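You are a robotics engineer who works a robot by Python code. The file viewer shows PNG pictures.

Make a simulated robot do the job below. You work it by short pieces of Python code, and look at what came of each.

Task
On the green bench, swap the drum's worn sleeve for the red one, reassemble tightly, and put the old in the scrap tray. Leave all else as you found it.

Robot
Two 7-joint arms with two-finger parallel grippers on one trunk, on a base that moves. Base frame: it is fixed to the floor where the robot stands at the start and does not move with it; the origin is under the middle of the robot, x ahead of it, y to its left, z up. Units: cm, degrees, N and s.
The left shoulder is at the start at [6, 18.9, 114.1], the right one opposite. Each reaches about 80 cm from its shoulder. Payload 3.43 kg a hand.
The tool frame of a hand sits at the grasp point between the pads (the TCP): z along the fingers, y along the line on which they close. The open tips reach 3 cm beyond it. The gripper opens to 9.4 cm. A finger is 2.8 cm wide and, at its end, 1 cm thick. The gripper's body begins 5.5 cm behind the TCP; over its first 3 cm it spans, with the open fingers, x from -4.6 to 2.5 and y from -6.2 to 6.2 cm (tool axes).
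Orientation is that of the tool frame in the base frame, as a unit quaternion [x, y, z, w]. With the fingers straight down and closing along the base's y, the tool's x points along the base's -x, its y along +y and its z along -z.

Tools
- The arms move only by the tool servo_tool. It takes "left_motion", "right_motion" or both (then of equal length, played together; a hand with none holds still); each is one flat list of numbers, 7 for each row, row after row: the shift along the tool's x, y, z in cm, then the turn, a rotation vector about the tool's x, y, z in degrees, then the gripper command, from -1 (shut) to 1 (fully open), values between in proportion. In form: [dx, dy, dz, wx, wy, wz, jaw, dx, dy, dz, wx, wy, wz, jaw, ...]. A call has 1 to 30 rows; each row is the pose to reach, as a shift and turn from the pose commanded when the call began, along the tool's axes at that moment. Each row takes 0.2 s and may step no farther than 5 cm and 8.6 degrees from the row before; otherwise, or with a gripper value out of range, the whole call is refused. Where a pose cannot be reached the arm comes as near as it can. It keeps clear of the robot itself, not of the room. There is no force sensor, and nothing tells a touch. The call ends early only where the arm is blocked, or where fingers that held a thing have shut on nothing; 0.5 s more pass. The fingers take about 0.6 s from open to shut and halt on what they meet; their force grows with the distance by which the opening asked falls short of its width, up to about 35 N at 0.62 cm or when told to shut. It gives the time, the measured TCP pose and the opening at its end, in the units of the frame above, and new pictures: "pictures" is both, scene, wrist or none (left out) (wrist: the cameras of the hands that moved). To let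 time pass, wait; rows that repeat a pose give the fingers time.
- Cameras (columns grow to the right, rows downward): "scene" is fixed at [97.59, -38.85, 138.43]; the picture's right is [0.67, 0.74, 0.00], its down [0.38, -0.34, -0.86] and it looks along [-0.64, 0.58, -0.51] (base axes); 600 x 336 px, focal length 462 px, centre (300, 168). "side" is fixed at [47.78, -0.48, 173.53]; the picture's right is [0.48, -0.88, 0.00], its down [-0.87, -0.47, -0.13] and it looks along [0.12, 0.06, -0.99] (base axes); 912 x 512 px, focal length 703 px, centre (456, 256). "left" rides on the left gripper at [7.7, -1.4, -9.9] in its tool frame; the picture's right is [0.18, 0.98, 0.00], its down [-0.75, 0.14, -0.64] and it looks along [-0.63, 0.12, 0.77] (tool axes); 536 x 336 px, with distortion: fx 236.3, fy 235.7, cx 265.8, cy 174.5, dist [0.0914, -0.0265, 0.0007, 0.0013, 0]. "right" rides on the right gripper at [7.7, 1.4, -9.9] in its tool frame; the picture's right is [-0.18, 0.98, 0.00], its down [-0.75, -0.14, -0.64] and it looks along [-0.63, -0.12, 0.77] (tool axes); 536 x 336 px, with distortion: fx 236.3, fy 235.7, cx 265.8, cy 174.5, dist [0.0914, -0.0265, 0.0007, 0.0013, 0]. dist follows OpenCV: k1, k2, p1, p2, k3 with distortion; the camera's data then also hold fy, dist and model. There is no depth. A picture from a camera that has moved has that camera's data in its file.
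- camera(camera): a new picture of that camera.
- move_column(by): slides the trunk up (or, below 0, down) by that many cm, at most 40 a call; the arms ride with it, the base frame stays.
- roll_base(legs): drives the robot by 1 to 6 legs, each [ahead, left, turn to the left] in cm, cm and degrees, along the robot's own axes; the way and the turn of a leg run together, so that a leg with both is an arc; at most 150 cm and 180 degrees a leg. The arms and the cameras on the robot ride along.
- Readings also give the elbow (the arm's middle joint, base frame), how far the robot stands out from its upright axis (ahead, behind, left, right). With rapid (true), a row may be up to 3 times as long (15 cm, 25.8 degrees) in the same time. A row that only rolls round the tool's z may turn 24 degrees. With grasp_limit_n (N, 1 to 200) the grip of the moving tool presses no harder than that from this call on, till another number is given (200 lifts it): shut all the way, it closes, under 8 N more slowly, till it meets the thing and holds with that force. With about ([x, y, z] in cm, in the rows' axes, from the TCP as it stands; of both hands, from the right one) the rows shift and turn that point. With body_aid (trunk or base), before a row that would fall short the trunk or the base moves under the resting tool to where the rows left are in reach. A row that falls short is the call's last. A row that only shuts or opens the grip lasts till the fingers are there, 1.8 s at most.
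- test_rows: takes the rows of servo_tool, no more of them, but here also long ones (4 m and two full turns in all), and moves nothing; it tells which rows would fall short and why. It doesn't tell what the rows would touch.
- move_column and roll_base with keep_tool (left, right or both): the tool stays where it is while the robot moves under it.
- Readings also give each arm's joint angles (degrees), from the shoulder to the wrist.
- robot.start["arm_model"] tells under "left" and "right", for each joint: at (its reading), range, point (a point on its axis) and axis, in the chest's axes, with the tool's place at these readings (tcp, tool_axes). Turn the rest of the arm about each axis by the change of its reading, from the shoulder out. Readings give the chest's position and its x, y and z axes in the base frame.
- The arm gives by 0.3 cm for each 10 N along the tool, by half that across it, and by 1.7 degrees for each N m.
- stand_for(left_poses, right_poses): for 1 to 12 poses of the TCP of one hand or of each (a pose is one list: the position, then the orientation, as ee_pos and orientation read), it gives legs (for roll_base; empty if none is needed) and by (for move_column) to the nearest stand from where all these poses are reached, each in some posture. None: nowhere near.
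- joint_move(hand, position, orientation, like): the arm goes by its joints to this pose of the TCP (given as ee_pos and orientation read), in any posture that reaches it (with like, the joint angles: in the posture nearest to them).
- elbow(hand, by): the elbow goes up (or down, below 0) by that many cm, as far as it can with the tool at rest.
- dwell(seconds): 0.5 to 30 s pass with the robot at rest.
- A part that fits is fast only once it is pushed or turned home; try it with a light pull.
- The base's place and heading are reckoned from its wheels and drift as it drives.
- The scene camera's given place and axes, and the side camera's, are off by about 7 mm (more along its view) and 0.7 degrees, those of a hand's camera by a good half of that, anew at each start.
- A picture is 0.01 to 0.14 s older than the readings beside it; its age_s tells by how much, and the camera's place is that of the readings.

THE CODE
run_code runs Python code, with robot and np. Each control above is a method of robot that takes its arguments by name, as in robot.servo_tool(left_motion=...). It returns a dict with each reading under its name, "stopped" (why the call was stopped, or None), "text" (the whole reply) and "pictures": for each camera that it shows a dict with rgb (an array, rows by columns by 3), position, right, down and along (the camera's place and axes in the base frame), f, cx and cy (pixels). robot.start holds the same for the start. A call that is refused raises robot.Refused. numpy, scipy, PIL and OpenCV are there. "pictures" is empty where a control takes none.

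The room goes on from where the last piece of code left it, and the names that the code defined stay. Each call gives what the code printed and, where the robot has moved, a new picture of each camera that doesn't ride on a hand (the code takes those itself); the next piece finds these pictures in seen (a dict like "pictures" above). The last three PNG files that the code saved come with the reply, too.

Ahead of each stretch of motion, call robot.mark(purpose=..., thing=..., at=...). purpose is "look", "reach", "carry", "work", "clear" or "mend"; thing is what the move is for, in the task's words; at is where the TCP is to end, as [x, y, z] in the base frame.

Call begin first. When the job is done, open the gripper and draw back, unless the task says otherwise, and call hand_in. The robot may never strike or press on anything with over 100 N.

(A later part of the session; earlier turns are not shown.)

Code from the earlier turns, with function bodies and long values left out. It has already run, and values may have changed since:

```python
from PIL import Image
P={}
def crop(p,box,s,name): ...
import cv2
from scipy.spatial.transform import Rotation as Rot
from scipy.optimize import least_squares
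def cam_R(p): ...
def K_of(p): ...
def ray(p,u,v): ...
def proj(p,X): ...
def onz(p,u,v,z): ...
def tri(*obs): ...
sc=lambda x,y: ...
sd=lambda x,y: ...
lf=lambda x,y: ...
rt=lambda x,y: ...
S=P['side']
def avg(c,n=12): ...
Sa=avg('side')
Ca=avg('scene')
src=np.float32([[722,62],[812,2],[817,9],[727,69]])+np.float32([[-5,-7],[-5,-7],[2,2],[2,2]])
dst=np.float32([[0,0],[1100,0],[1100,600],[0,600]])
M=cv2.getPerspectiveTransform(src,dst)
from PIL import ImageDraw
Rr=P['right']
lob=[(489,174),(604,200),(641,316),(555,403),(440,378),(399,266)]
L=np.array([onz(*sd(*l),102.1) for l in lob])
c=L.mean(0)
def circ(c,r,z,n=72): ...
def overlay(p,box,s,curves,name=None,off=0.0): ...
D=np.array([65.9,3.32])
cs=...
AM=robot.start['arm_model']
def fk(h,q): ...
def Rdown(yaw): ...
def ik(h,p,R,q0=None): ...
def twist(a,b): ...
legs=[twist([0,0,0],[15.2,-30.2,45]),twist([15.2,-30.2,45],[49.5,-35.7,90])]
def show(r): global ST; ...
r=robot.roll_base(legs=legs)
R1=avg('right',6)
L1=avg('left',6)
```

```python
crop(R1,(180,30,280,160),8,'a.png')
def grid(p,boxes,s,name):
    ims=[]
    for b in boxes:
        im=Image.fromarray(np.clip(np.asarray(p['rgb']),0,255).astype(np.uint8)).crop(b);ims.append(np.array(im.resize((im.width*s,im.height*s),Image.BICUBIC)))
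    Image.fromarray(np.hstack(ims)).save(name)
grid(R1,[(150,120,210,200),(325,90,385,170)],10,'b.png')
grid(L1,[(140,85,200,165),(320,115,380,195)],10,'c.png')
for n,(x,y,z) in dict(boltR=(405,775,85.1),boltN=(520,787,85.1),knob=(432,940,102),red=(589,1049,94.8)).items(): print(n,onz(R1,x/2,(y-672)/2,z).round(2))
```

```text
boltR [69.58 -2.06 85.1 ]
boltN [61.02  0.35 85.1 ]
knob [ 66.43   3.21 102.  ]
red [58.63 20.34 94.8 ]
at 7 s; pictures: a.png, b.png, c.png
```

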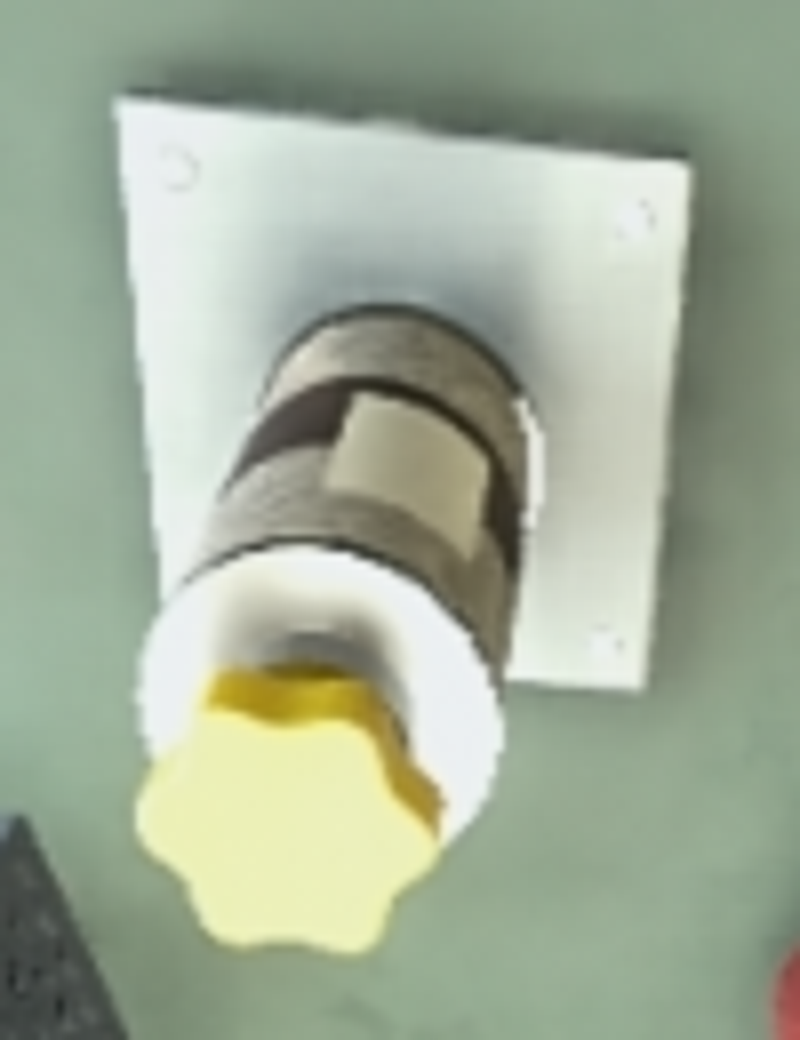

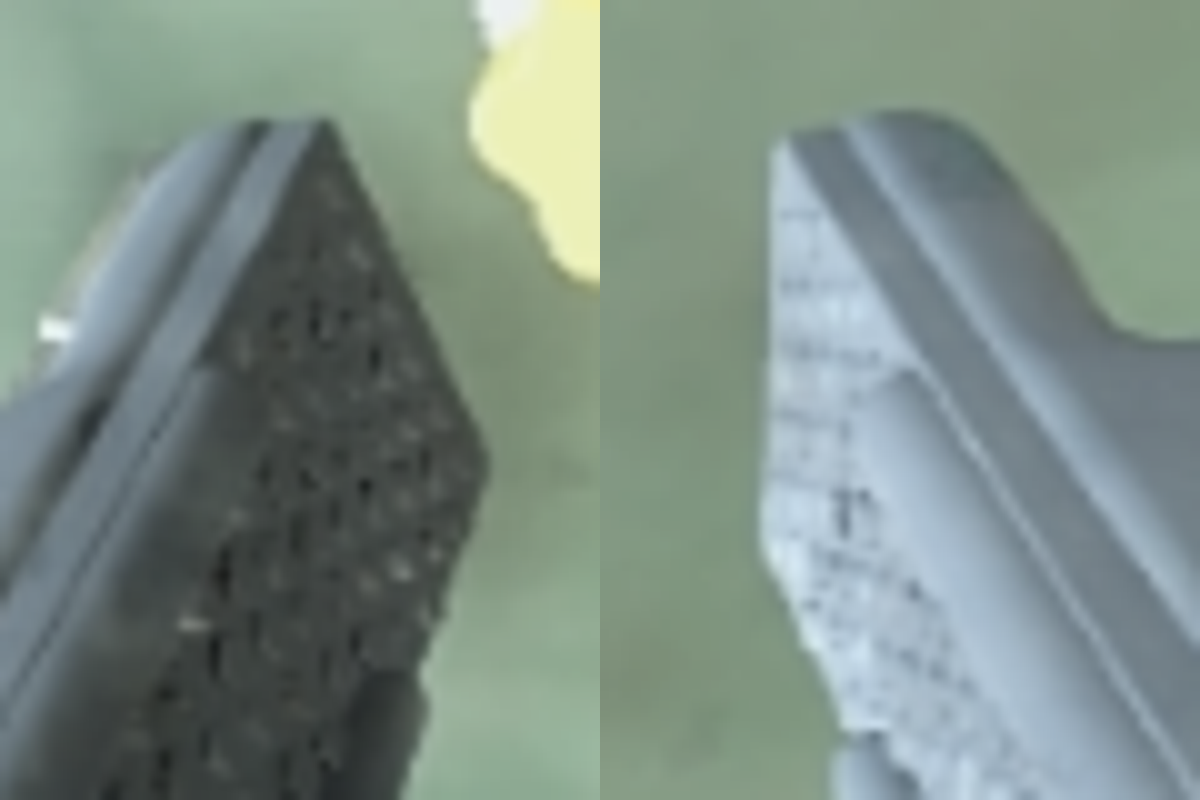

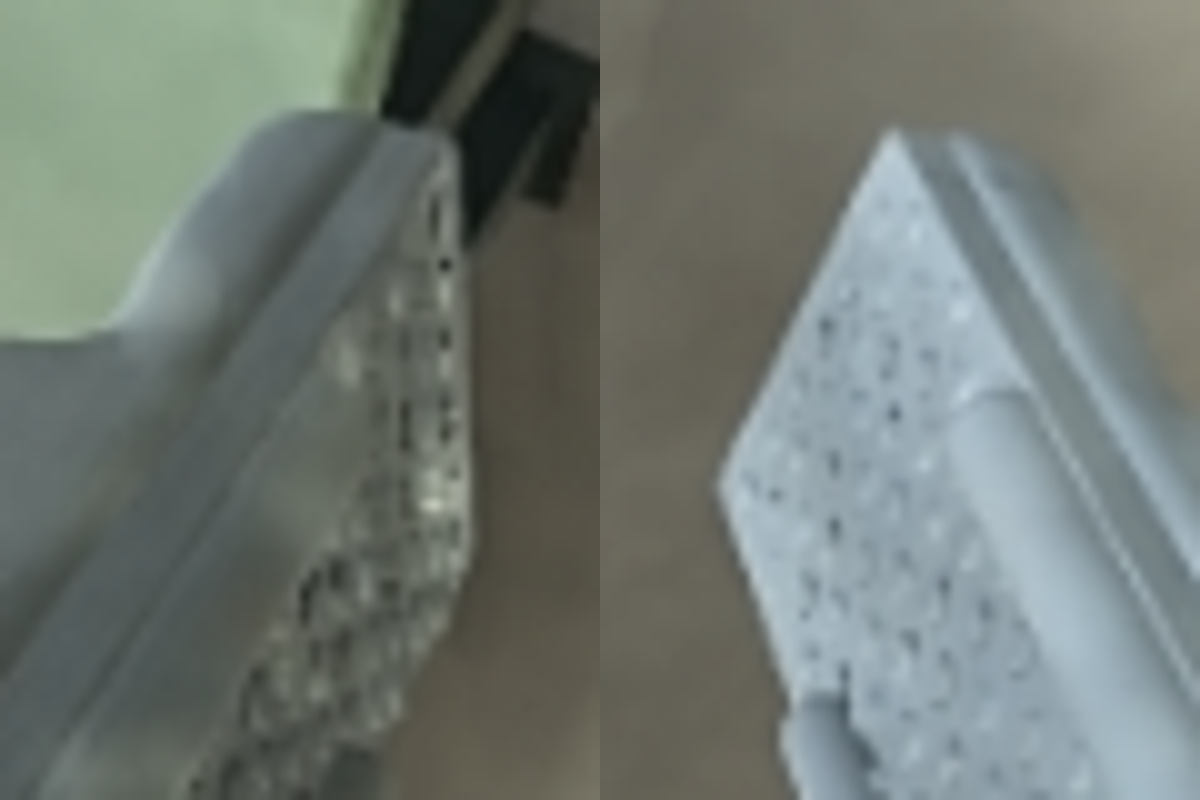

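```python
def pose(h,r=None):
    r=r or ST; return np.array(r[h+'_ee_pos'],float),Rot.from_quat(r[h+'_orientation']).as_matrix()
def toolcam(p,h,r=None):
    t,R=pose(h,r);q=dict(p);q['position']=R.T@(p['position']-t)
    for k in('right','down','along'):q[k]=R.T@p[k]
    return q
TC={'right':toolcam(R1,'right'),'left':toolcam(L1,'left')}
tips={'right':[(182.8,131.8),(199,166.3),(342.3,103.7),(341.0,144.5)],'left':[(185.5,98.2),(187.3,141),(349.2,127.6),(331.7,163.8)]}
for h in TC:
    print(h,TC[h]['position'].round(2))
    X=np.array([onz(TC[h],u,v,3) for u,v in tips[h]]);print(X.round(2),X.mean(0).round(2))
rr=lambda x,y:(R1,180+x/8,30+y/8)
for z in(84.5,85):
    X=np.array([onz(*rr(*a),z) for a in[(114,98),(693,163),(646,690)]]);print(X.round(2),np.linalg.norm(np.diff(X,axis=0),axis=1),(X[0]+X[2])/2)
X=np.array([onz(*sd(*a),85.2) for a in[(830,473),(476,846),(108,488),(457,131)]]);print(X.round(2),np.linalg.norm(np.diff(X,axis=0),axis=1),X.mean(0))
for z in (101.5,102):
    X=np.array([onz(*rr(*a),z) for a in[(212,709),(355,723),(439,850),(370,952),(222,945),(136,815)]]);c=X.mean(0);print(c.round(2),np.linalg.norm(X-c,axis=1).round(2),np.degrees(np.arctan2(*(X-c)[:,[1,0]].T)).round(1))
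```

```text
right [  7.76   1.47 -10.  ]
[[ 1.41 -4.94  3.  ]
 [-1.33 -4.95  3.  ]
 [ 1.46  4.66  3.  ]
 [-1.3   4.66  3.  ]] [ 0.06 -0.15  3.  ]
left [ 7.61 -1.38 -9.79]
[[ 1.67 -4.72  3.  ]
 [-1.1  -4.71  3.  ]
 [ 1.63  4.83  3.  ]
 [-1.14  4.81  3.  ]] [0.26 0.05 3.  ]
[[70.52 -3.35 84.5 ]
 [59.85 -0.29 84.5 ]
 [62.97 10.31 84.5 ]] [11.09804596 11.05258966] [66.74136364  3.48096708 84.5       ]
[[70.37 -3.42 85.  ]
 [59.83 -0.4  85.  ]
 [62.91 10.07 85.  ]] [10.96420556 10.91929745] [66.63763277  3.32610738 85.        ]
[[69.74 -3.46 85.2 ]
 [59.09 -0.58 85.2 ]
 [62.13  9.91 85.2 ]
 [72.58  7.05 85.2 ]] [11.03620683 10.92066425 10.83310161] [65.8841566  3.2275251 85.2      ]
[ 66.6    3.55 101.5 ] [2.17 2.16 2.18 2.24 2.31 2.2 ] [ -79.1 -133.4  163.4  104.2   45.   -19.5]
[ 66.42   3.28 102.  ] [2.12 2.11 2.13 2.19 2.26 2.16] [ -79.1 -133.4  163.4  104.2   45.   -19.5]
at 7 s; pictures: none, as the robot has not moved
```

```python
from scipy.spatial.transform import Slerp
from scipy.interpolate import PchipInterpolator
CMD={h:[*pose(h),1.0] for h in('left','right')}
def jaw(g): return float(np.clip(g/4.7-1,-1,1))
def rows_of(h,poses):
    p0,R0,_=CMD[h];out=[]
    for p,R,j in poses:
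        out+=list(R0.T@(np.array(p)-p0))+list(np.degrees(Rot.from_matrix(R0.T@R).as_rotvec()))+[j]
    return [float(x) for x in out]
def path(h,pts,R=None,j=None,n=None,v=4.0,ease=0.5):
    p0,R0,j0=CMD[h];R=R0 if R is None else R;j=j0 if j is None else j
    W=np.array([p0]+[np.array(p,float) for p in pts]);s=np.r_[0,np.cumsum(np.linalg.norm(np.diff(W,axis=0),axis=1)+1e-6)]
    f=PchipInterpolator(s/s[-1],W);rv=Rot.from_matrix(R0.T@R).as_rotvec();ang=np.degrees(np.linalg.norm(rv))
    def make(n):
        t=np.arange(n+1)/n;u=(1-ease)*t+ease*(.5-.5*np.cos(np.pi*t));return u
    if n is None:
        n=2
        while True:
            u=make(n)
            if np.linalg.norm(np.diff(f(u),axis=0),axis=1).max()<=v and np.diff(u).max()*ang<=8.4: break
            n+=1
    return [(f(u),R0@Rot.from_rotvec(rv*u).as_matrix(),j0+(j-j0)*u) for u in make(n)[1:]]
def yaw_of(R): return np.degrees(np.arctan2(R[1,1],R[0,1]))-90
def run(left=None,right=None,**kw):
    global ST
    a={h+'_motion':rows_of(h,x) for h,x in(('left',left),('right',right)) if x}
    r=robot.servo_tool(**a,**kw);ST=r
    for h,x in(('left',left),('right',right)):
        if x:
            if r['stopped'] is None: CMD[h]=[np.array(x[-1][0]),x[-1][1],x[-1][2]]
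            p,R=pose(h)
            print(h,'t',r['time_s'],'pos',p,'err',(p-x[-1][0]).round(2),'rot err',np.degrees(Rot.from_matrix(R@x[-1][1].T).as_rotvec()).round(1),'gap',r[h+'_finger_gap'],'q',r[h+'_joint angles'],'chest z',r['chest position'][2])
    if r['stopped'] is not None: print(r['text']);raise RuntimeError(r['stopped'])
    return r
SH=[]
def shot(h,n=5):
    p=avg(h,n)
    if h in('left','right'): p['tcp']=pose(h)
    p['h']=h;SH.append(p);return p
R1['tcp']=pose('right');R1['h']='right'
def save2(ps,name,s=2):
    im=Image.fromarray(np.vstack([p['rgb'] for p in ps]).astype(np.uint8));im.resize((im.width*s,im.height*s),Image.BICUBIC).save(name)
lp=path('left',[[50,8,114],[66.4,3.2,108.5]],Rdown(-76),jaw(7),ease=.3);n=len(lp)
rp=path('right',[[88,-5,116]],Rdown(90),n=12);rp+=[rp[-1]]*(n-12)
t=robot.test_rows(left_motion=rows_of('left',lp),right_motion=rows_of('right',rp));print(n,t['text'])
```

```text
24 every row is in reach
at 7 s; pictures: scene, side
```

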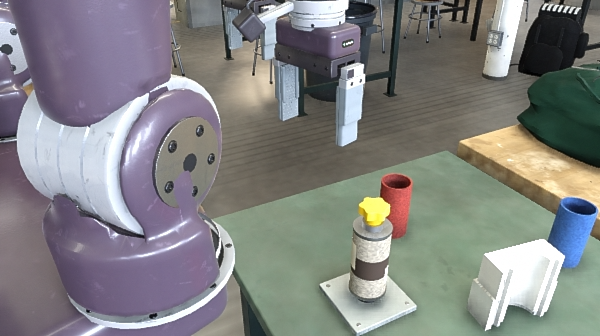

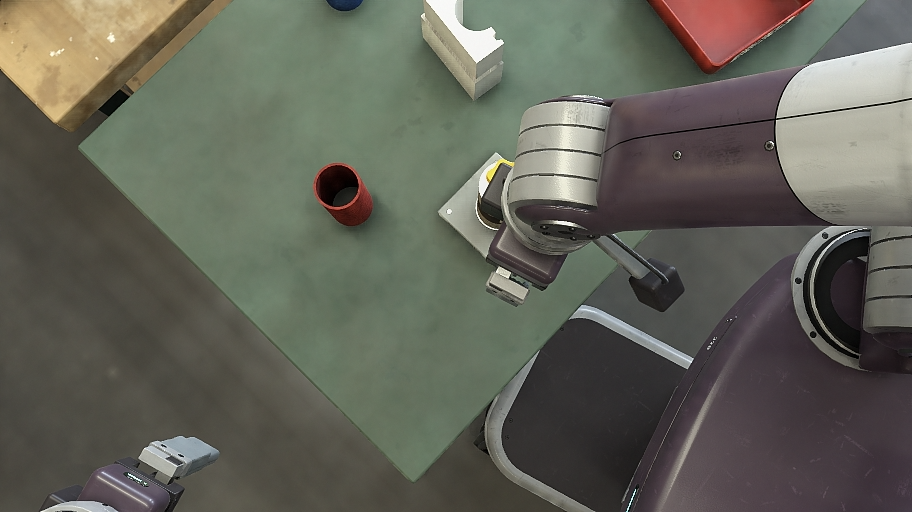

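```python
robot.mark(purpose='reach',thing="drum's knob",at=[66.4,3.2,103.3])
run(lp,rp)
L2=shot('left');R2=shot('right');C2=shot('scene')
save2([L2,R2],'a.png');crop(C2,(300,130,450,280),7,'b.png')
```

```text
left t 12.8 pos [ 66.43   3.21 108.35] err [ 0.03  0.01 -0.15] rot err [-0.   0.2  0.1] gap 7.0 q [-47.5, 40.9, 9.8, 78.6, -0.3, 50.7, -118.0] chest z 124.04
right t 12.8 pos [ 88.08  -5.21 116.05] err [ 0.08 -0.21  0.05] rot err [ 0.   0.  -0.2] gap 9.43 q [38.6, 2.8, 17.0, 116.1, -0.1, 44.1, -38.5] chest z 124.04
at 13 s; pictures: scene, side, a.png, b.png
```

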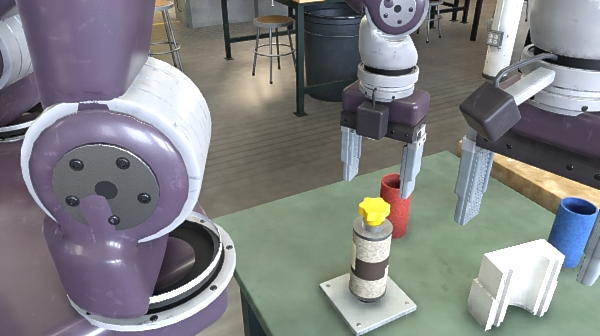

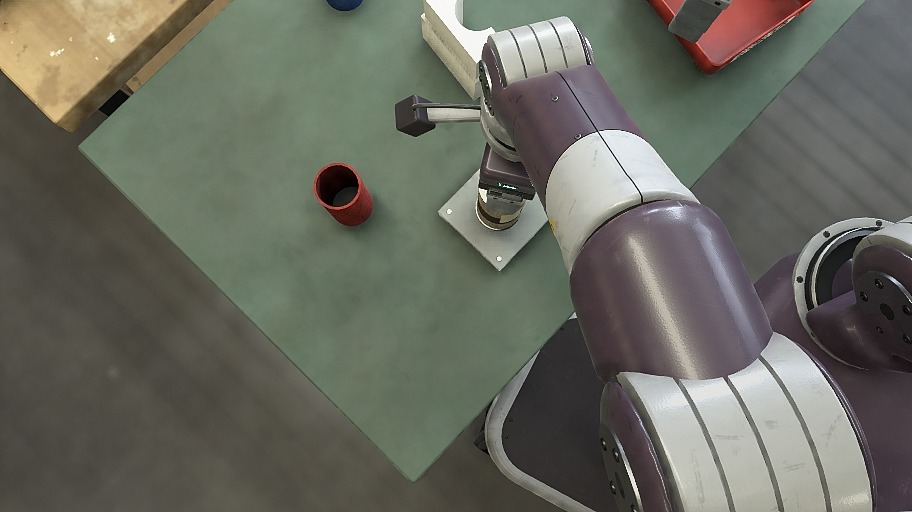

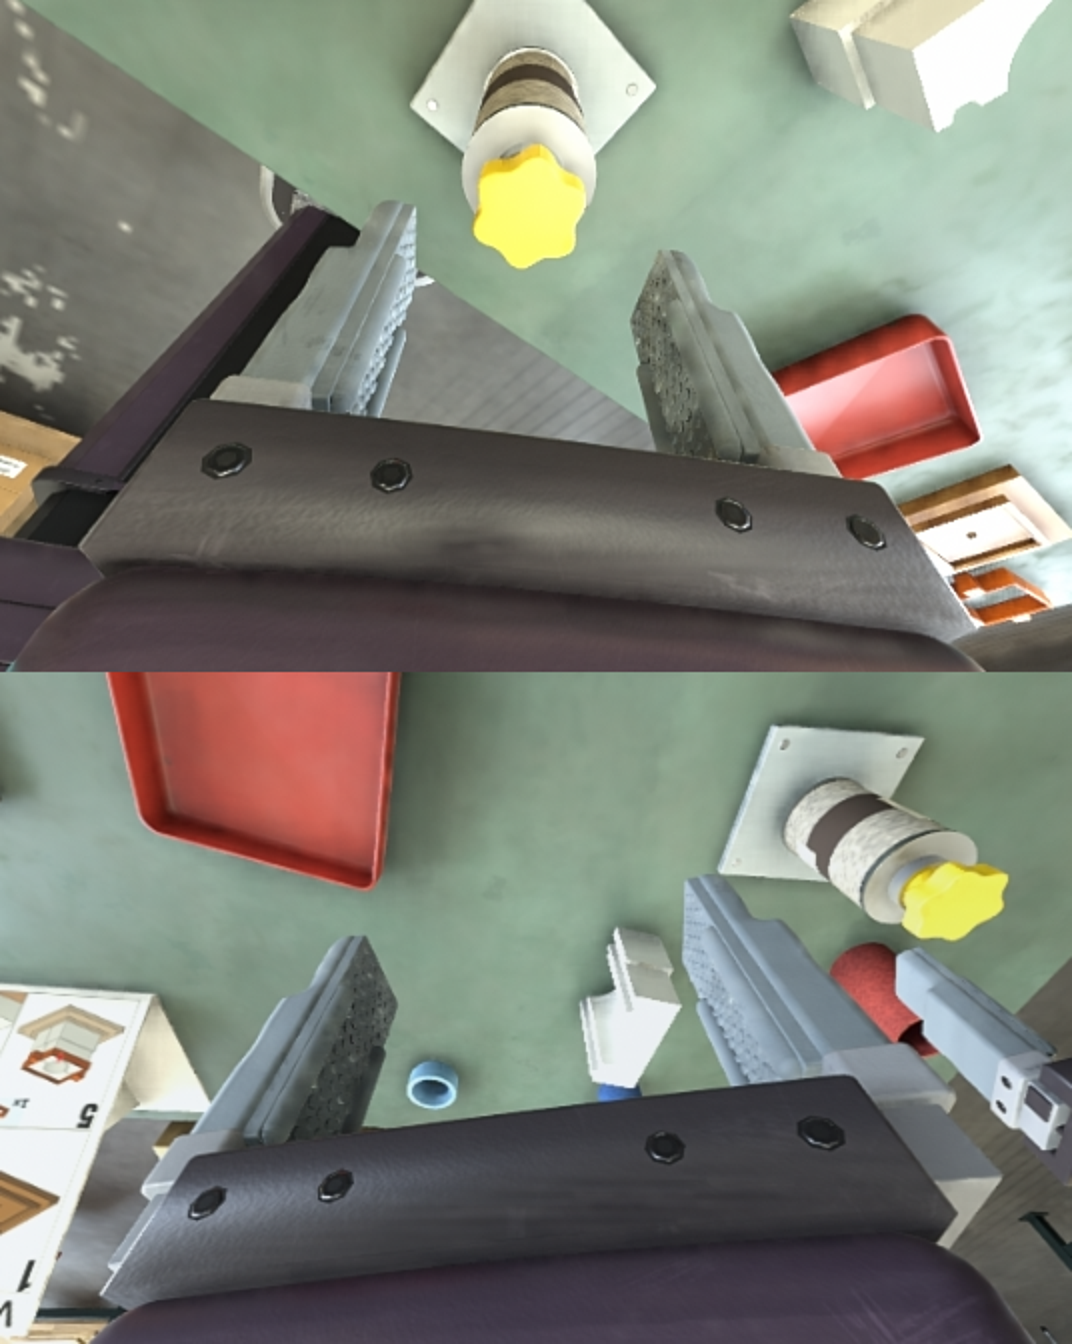

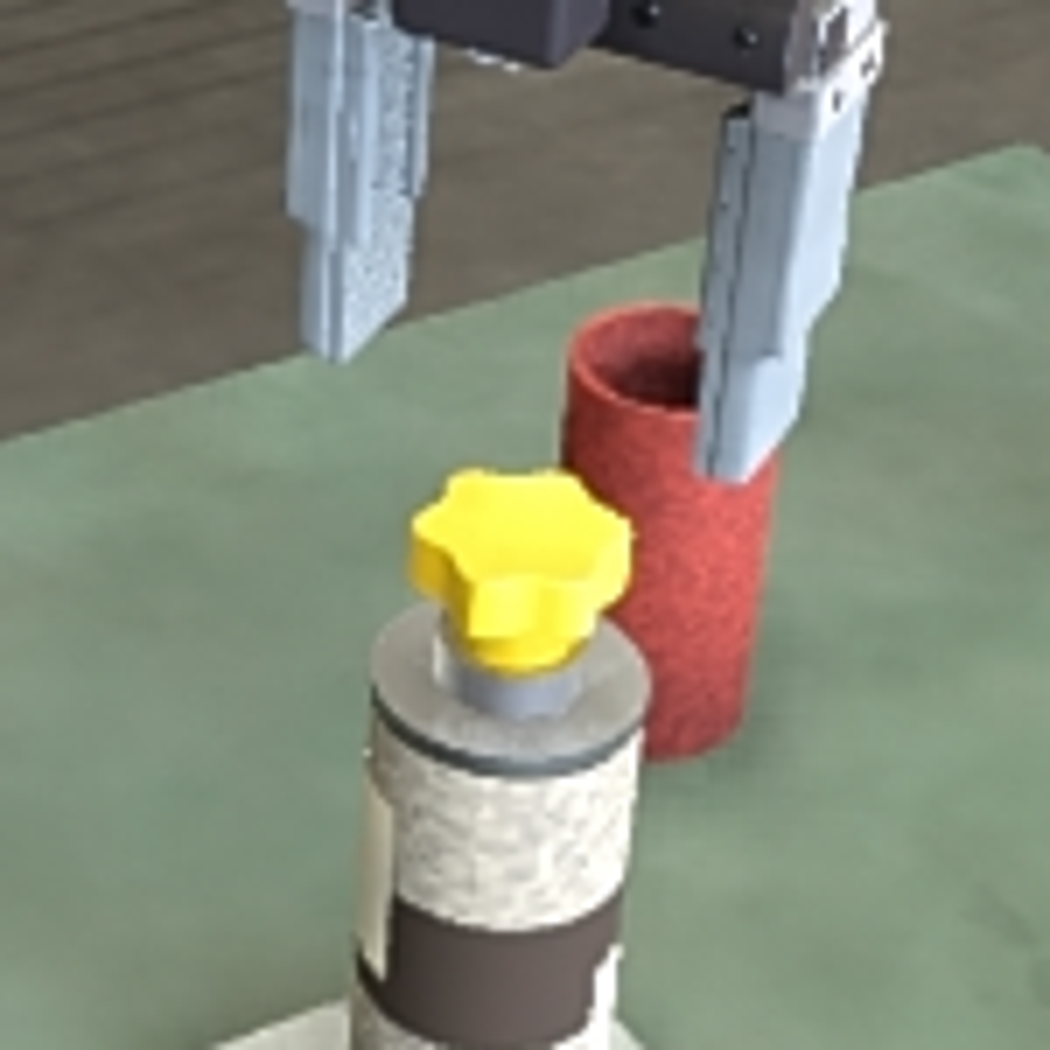

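```python
crop(L2,(195,0,345,170),7,'a.png');crop(R2,(350,15,520,175),6,'b.png')
```

```text
at 13 s; pictures: a.png, b.png
```

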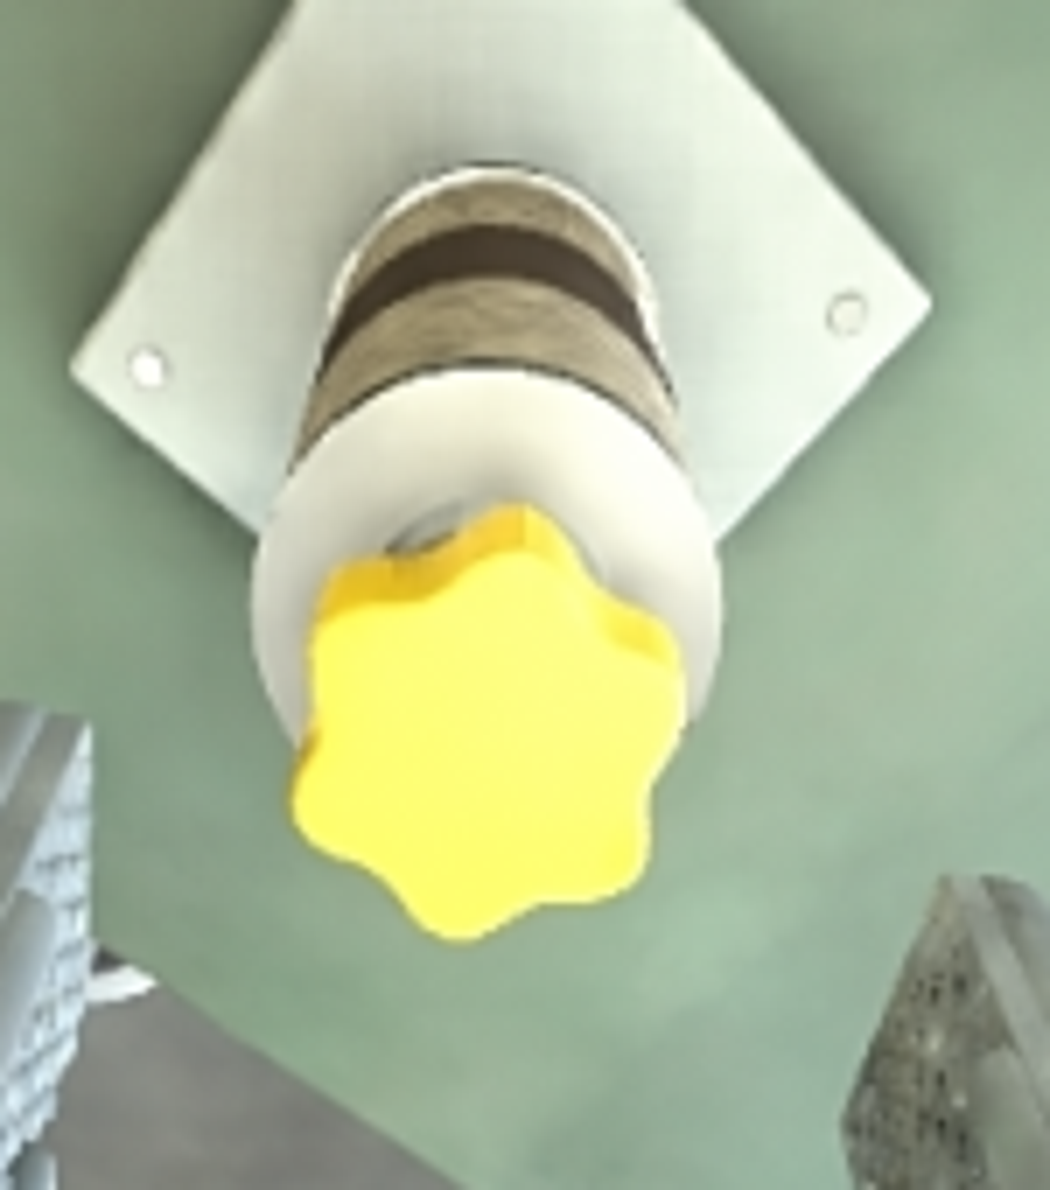

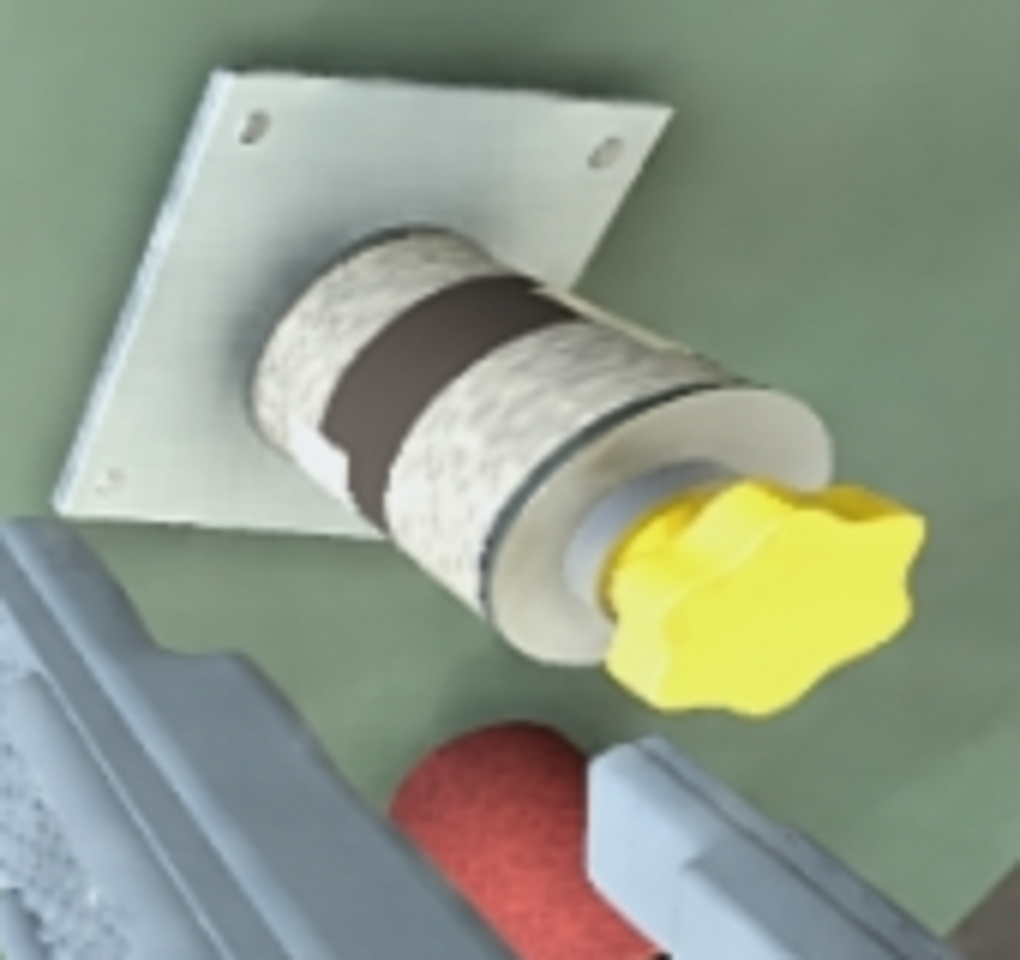

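```python
def corr(p,c):
    q=dict(p);Rc=cam_R(p);q['position']=np.array(p['position'])+Rc.T@c[:3]
    Rn=Rot.from_rotvec(np.radians(c[3:])).as_matrix().T@Rc
    q['right'],q['down'],q['along']=Rn;return q
P['scene']['h']='scene';P['side']['h']='side'
l2=lambda x,y:(L2,195+x/7,y/7);r2=lambda x,y:(R2,350+x/6,15+y/6);s14=lambda x,y:(P['scene'],335+x/14,185+y/14);c2=lambda x,y:(C2,300+x/7,130+y/7)
OBS=[]
def add(f,kind,d,sig=.4):
    for k,a in d.items(): OBS.append((kind,k,*f(*a),sig))
add(sc,'c',{1:(118,745),0:(340,1040),3:(700,874)});add(sc,'b',{1:(168,753),0:(351,987),3:(642,858)})
add(sd,'c',{0:(830,473),1:(476,844),2:(108,488),3:(457,131)});add(sd,'b',{1:(476,772),0:(760,478),2:(174,489)})
add(rr,'c',{0:(114,98),1:(693,163),2:(646,690)});add(rr,'b',{0:(176,168),1:(633,218),2:(603,642)})
add(l2,'c',{1:(70,371),3:(933,302)});add(l2,'b',{1:(148,368),3:(846,313)})
add(r2,'c',{0:(228,74),1:(674,108),3:(62,516)});add(r2,'b',{0:(254,127),1:(606,152),3:(110,481)})
add(sd,'k',{0:(489,174),-1:(604,200),-2:(641,316),3:(555,403),2:(440,378),1:(399,266)},.7)
add(rr,'k',{-2:(212,709),3:(355,723),2:(439,850),1:(370,952),0:(222,945),-1:(136,815)},.7)
add(l2,'k',{1:(520,547),0:(678,672),-1:(637,884),-2:(460,941),3:(296,818),2:(320,624)},.7)
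add(s14,'k',{0:(775,290),1:(640,172),2:(443,167),3:(333,283),-2:(462,400)},.7)
add(r2,'k',{3:(922,517),2:(908,615),1:(765,716),0:(662,700),-1:(672,598),-2:(795,505)},.9)
add(sc,'r',{0:(580,127)});add(lambda x,y:(P['side'],290+x/8,140+y/8),'r',{0:(378,369)});add(lambda x,y:(R1,x/2,(y-672)/2),'r',{0:(589,1049)},.7)
tL,RL=L2['tcp']
OBS.append(('x',tL+RL@[-1.38,-3.5,3],*c2(343,364),.7));OBS.append(('x',tL+RL@[1.38,-3.5,3],*c2(408,303),.7))
names=['left','right','scene','side']
def BA():
    def res(x):
        m=x[:13];cc=dict(zip(names,x[13:].reshape(4,6)));o=[]
        for kind,k,p,u,v,sig in OBS:
            if kind in'cb':
                a=np.radians(m[2]-90*k);r_,z=(m[3],m[4]) if kind=='c' else(m[5],m[6]);X=[m[0]+r_*np.cos(a),m[1]+r_*np.sin(a),z]
            elif kind=='k':a=np.radians(m[9]+60*k);X=[m[0]+m[8]*np.cos(a),m[1]+m[8]*np.sin(a),m[7]]
            elif kind=='r':X=m[10:13]
            else:X=k
            o+=list((proj(corr(p,cc[p['h']]),X)[0]-[u,v])/sig)
        for h in TC:o+=list(((proj(corr(TC[h],cc[h]),[[1.37,-4.7,3],[-1.37,-4.7,3],[1.37,4.7,3],[-1.37,4.7,3]])-tips[h])/.5).ravel())
        for h in names:o+=list(cc[h]/([.3]*3+[.3]*3 if h in TC else[1]*3+[.7]*3))
        return np.array(o)
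    s=least_squares(res,np.r_[66.4,3.3,-61,7.7,85,6.3,85.1,102,2.15,44,58.5,20.4,94.8,np.zeros(24)])
    return s.x[:13],dict(zip(names,s.x[13:].reshape(4,6))),s
m,CC,s=BA();print(m.round(2));print({k:v.round(2) for k,v in CC.items()});print(np.sqrt(np.mean(s.fun**2)),np.abs(s.fun).max())
print(np.sqrt(np.diag(np.linalg.inv(s.jac.T@s.jac)))[:13].round(2))
fx=lambda p:corr(p,CC[p['h']])
print([onz(fx(R2),x/2,(y-672)/2,88).round(1) for x,y in[(108,672),(142,828),(378,892),(390,672)]])
```

```text
[ 66.18   3.3  -61.     7.68  84.8    6.21  84.88 101.86   2.12  44.8
  58.16  20.33  94.59]
{'left': array([-0.09,  0.11,  0.35, -0.17, -0.01, -0.17]), 'right': array([-0.03,  0.12,  0.27,  0.49,  0.56,  0.19]), 'scene': array([-0.65, -0.27, -0.26, -0.38,  0.7 ,  1.09]), 'side': array([ 0.35, -0.43,  0.73, -0.07, -0.19,  0.53])}
0.7403625245189253 2.7236875465345434
[0.02 0.03 0.12 0.02 0.07 0.02 0.07 0.04 0.01 0.38 0.07 0.1  0.15]
[array([112.5, -14.6,  88. ]), array([117.1,  -6. ,  88. ]), array([102. ,   1.7,  88. ]), array([ 95.5, -11.8,  88. ])]
at 13 s; pictures: none, as the robot has not moved
```

```python
D=m[:2].copy()
YAW={'left':-75.2}
lp=path('left',[[D[0],D[1],103.3]],Rdown(-75.2),jaw(6),n=4)
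lp+=[(lp[-1][0],lp[-1][1],-1)]
run(lp)
L3=shot('left')
def turn(h,y0,y1,dz=0,step=20,j=None):
    p0,R0,j0=CMD[h];n=int(np.ceil(abs(y1-y0)/step))
    return [(p0+[0,0,dz*i/n],Rdown(y0+(y1-y0)*i/n),j0 if j is None else j) for i in range(1,n+1)]
robot.mark(purpose='work',thing="drum's knob",at=[D[0],D[1],103.4])
run(turn('left',-75.2,-15.2,0.04,step=12))
L4=shot('left');R4=shot('right');C4=shot('scene')
save2([L3,L4],'a.png');crop(C4,(300,160,450,320),6,'b.png');crop(R4,(350,15,520,175),6,'c.png')
```

```text
left t 14.8 pos [ 66.2    3.47 103.19] err [ 0.02  0.17 -0.11] rot err [ 0.1  0.2 -0.2] gap 4.05 q [-47.1, 45.4, 12.6, 77.9, -0.3, 44.2, -117.8] chest z 124.04
left t 16.2 pos [ 66.08   3.3  103.13] err [-0.1  -0.   -0.21] rot err [-0.2  0.   0.1] gap 4.05 q [-47.1, 45.0, 13.2, 77.6, 0.0, 44.4, -57.6] chest z 124.05
at 16 s; pictures: scene, side, a.png, b.png, c.png
```

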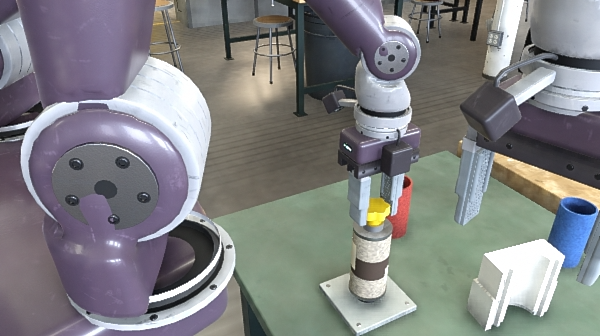

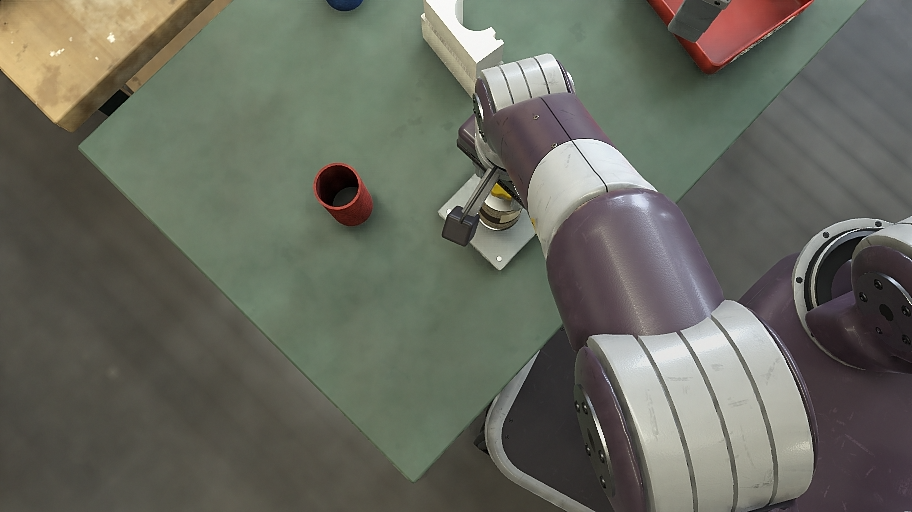

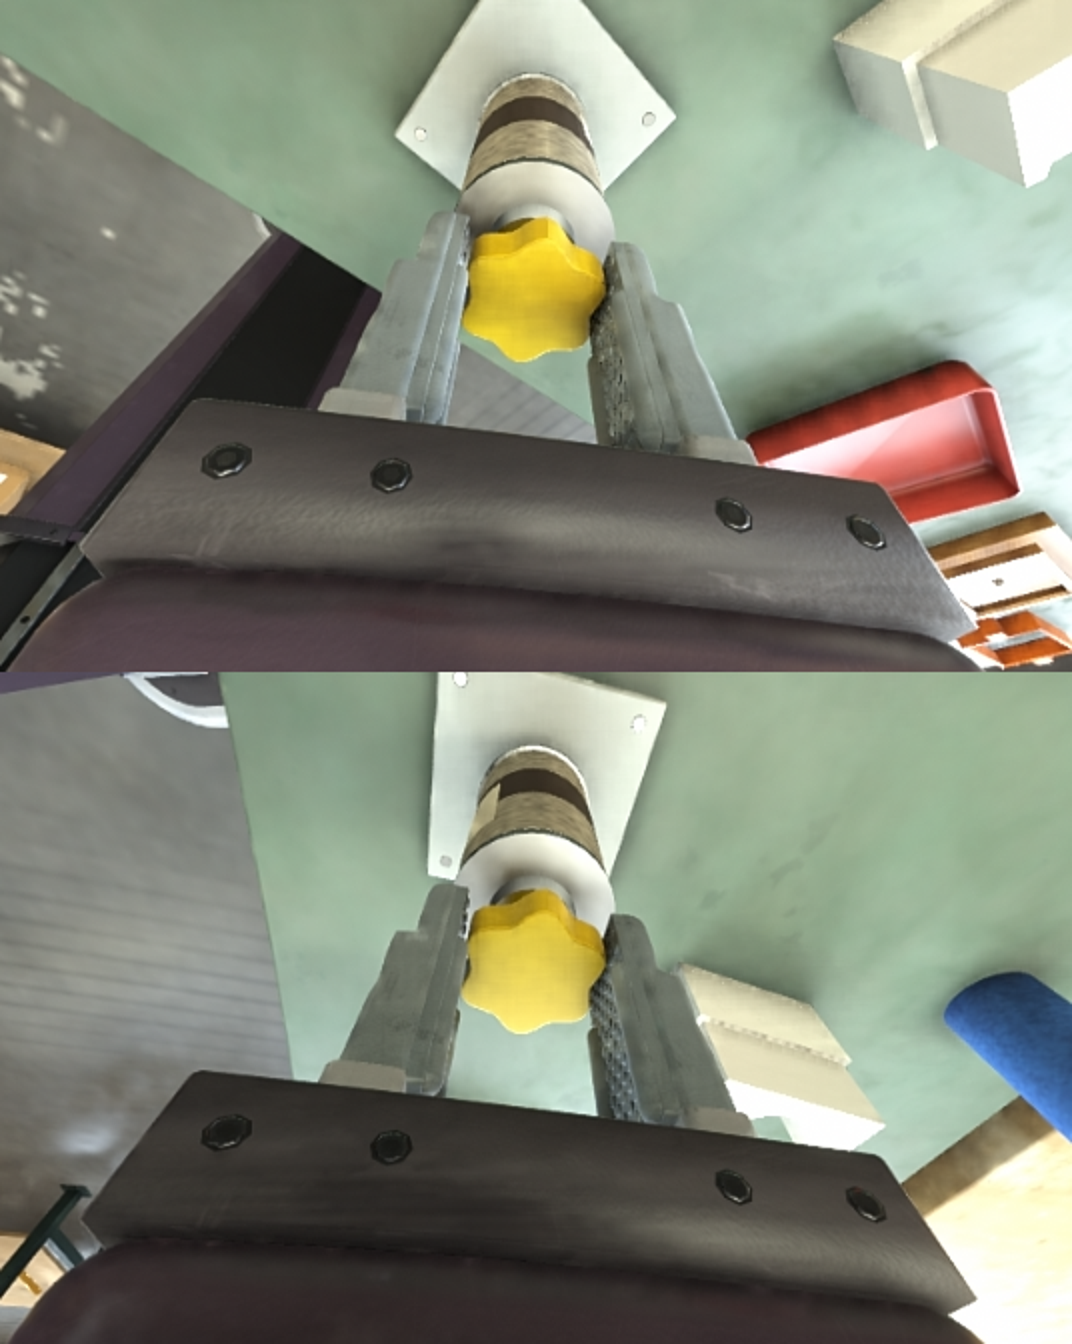

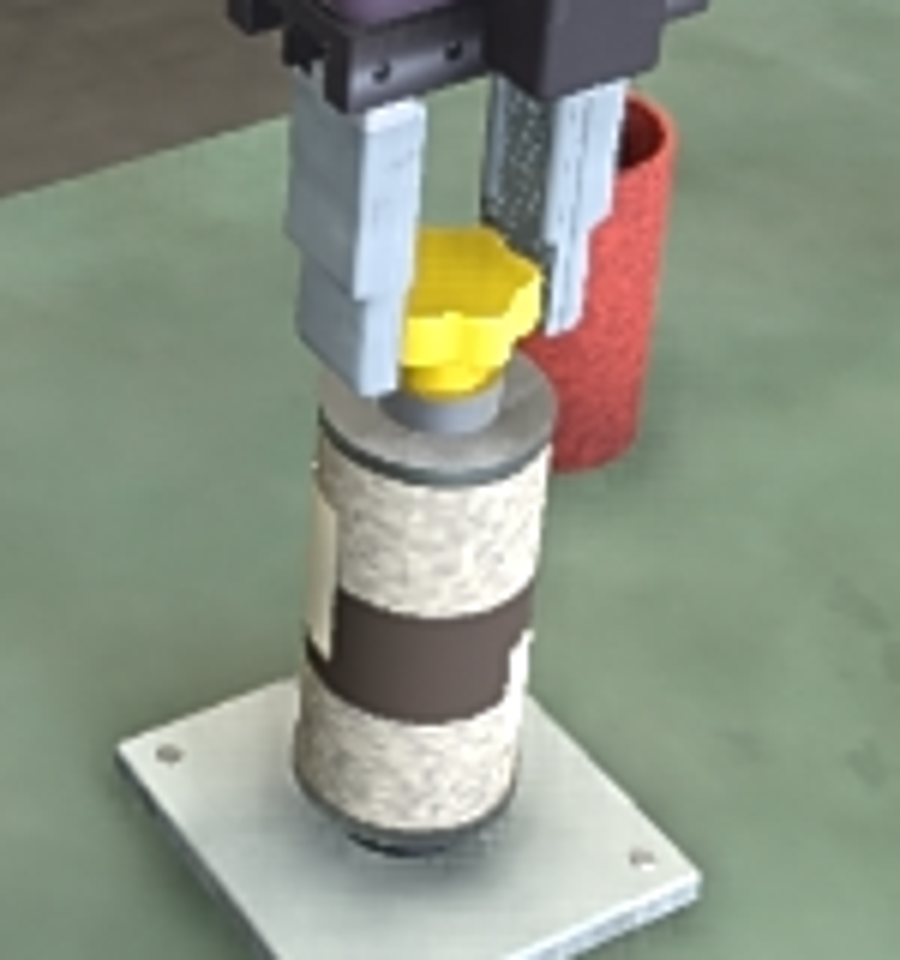

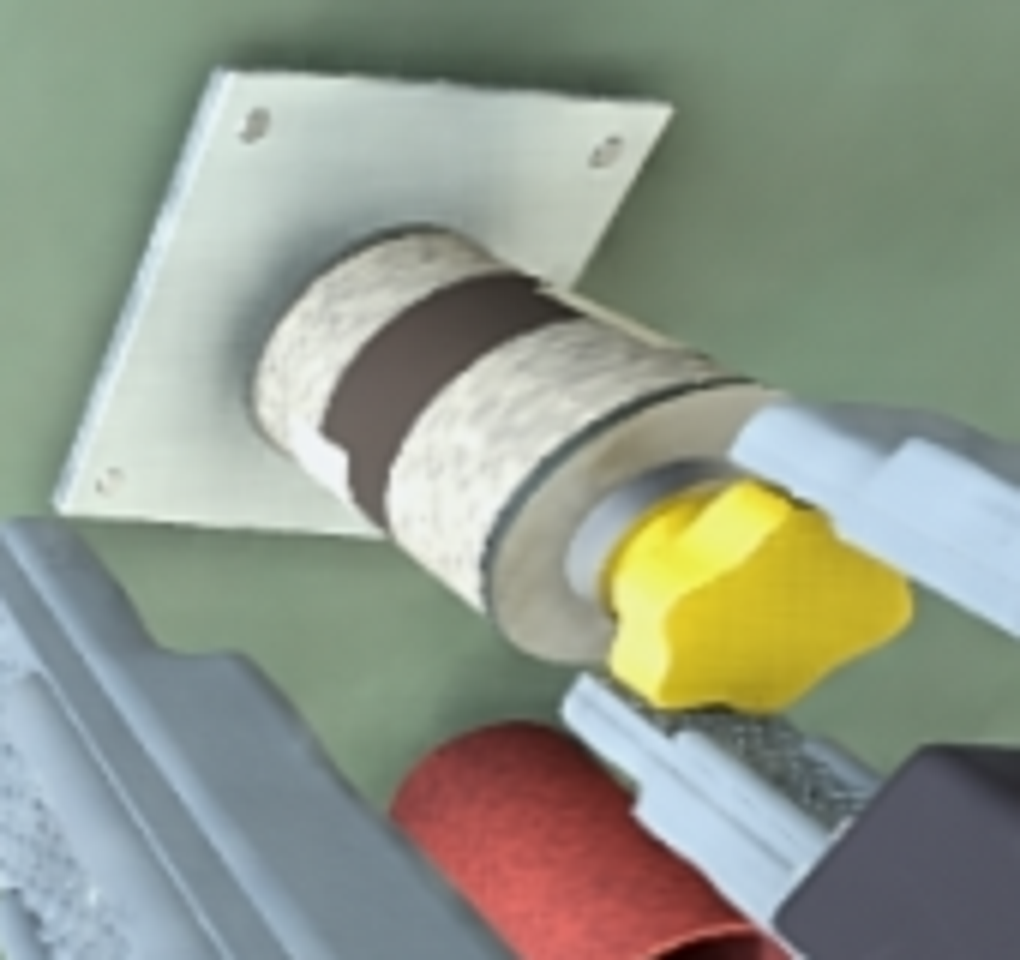

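```python
run(turn('left',-15.2,206,0.3,step=22.2))
L5=shot('left');R5=shot('right');C5=shot('scene')
def row(ps,box,s,name):
    ims=[]
    for p in ps:
        im=Image.fromarray(np.clip(np.asarray(p['rgb']),0,255).astype(np.uint8)).crop(box);ims.append(np.array(im.resize((im.width*s,im.height*s),Image.BICUBIC)))
    Image.fromarray(np.hstack(ims)).save(name)
row([L3,L5],(190,0,350,200),4,'a.png');row([C2,C5],(335,180,410,260),9,'b.png');row([R2,R5],(420,60,520,150),7,'c.png')
```

```text
left t 18.5 pos [ 66.36   3.39 103.27] err [ 0.18  0.09 -0.37] rot err [ 0.1 -0.1  0.1] gap 4.05 q [-47.1, 43.7, 15.3, 76.5, 0.1, 44.1, 163.4] chest z 124.05
at 19 s; pictures: scene, side, a.png, b.png, c.png
```

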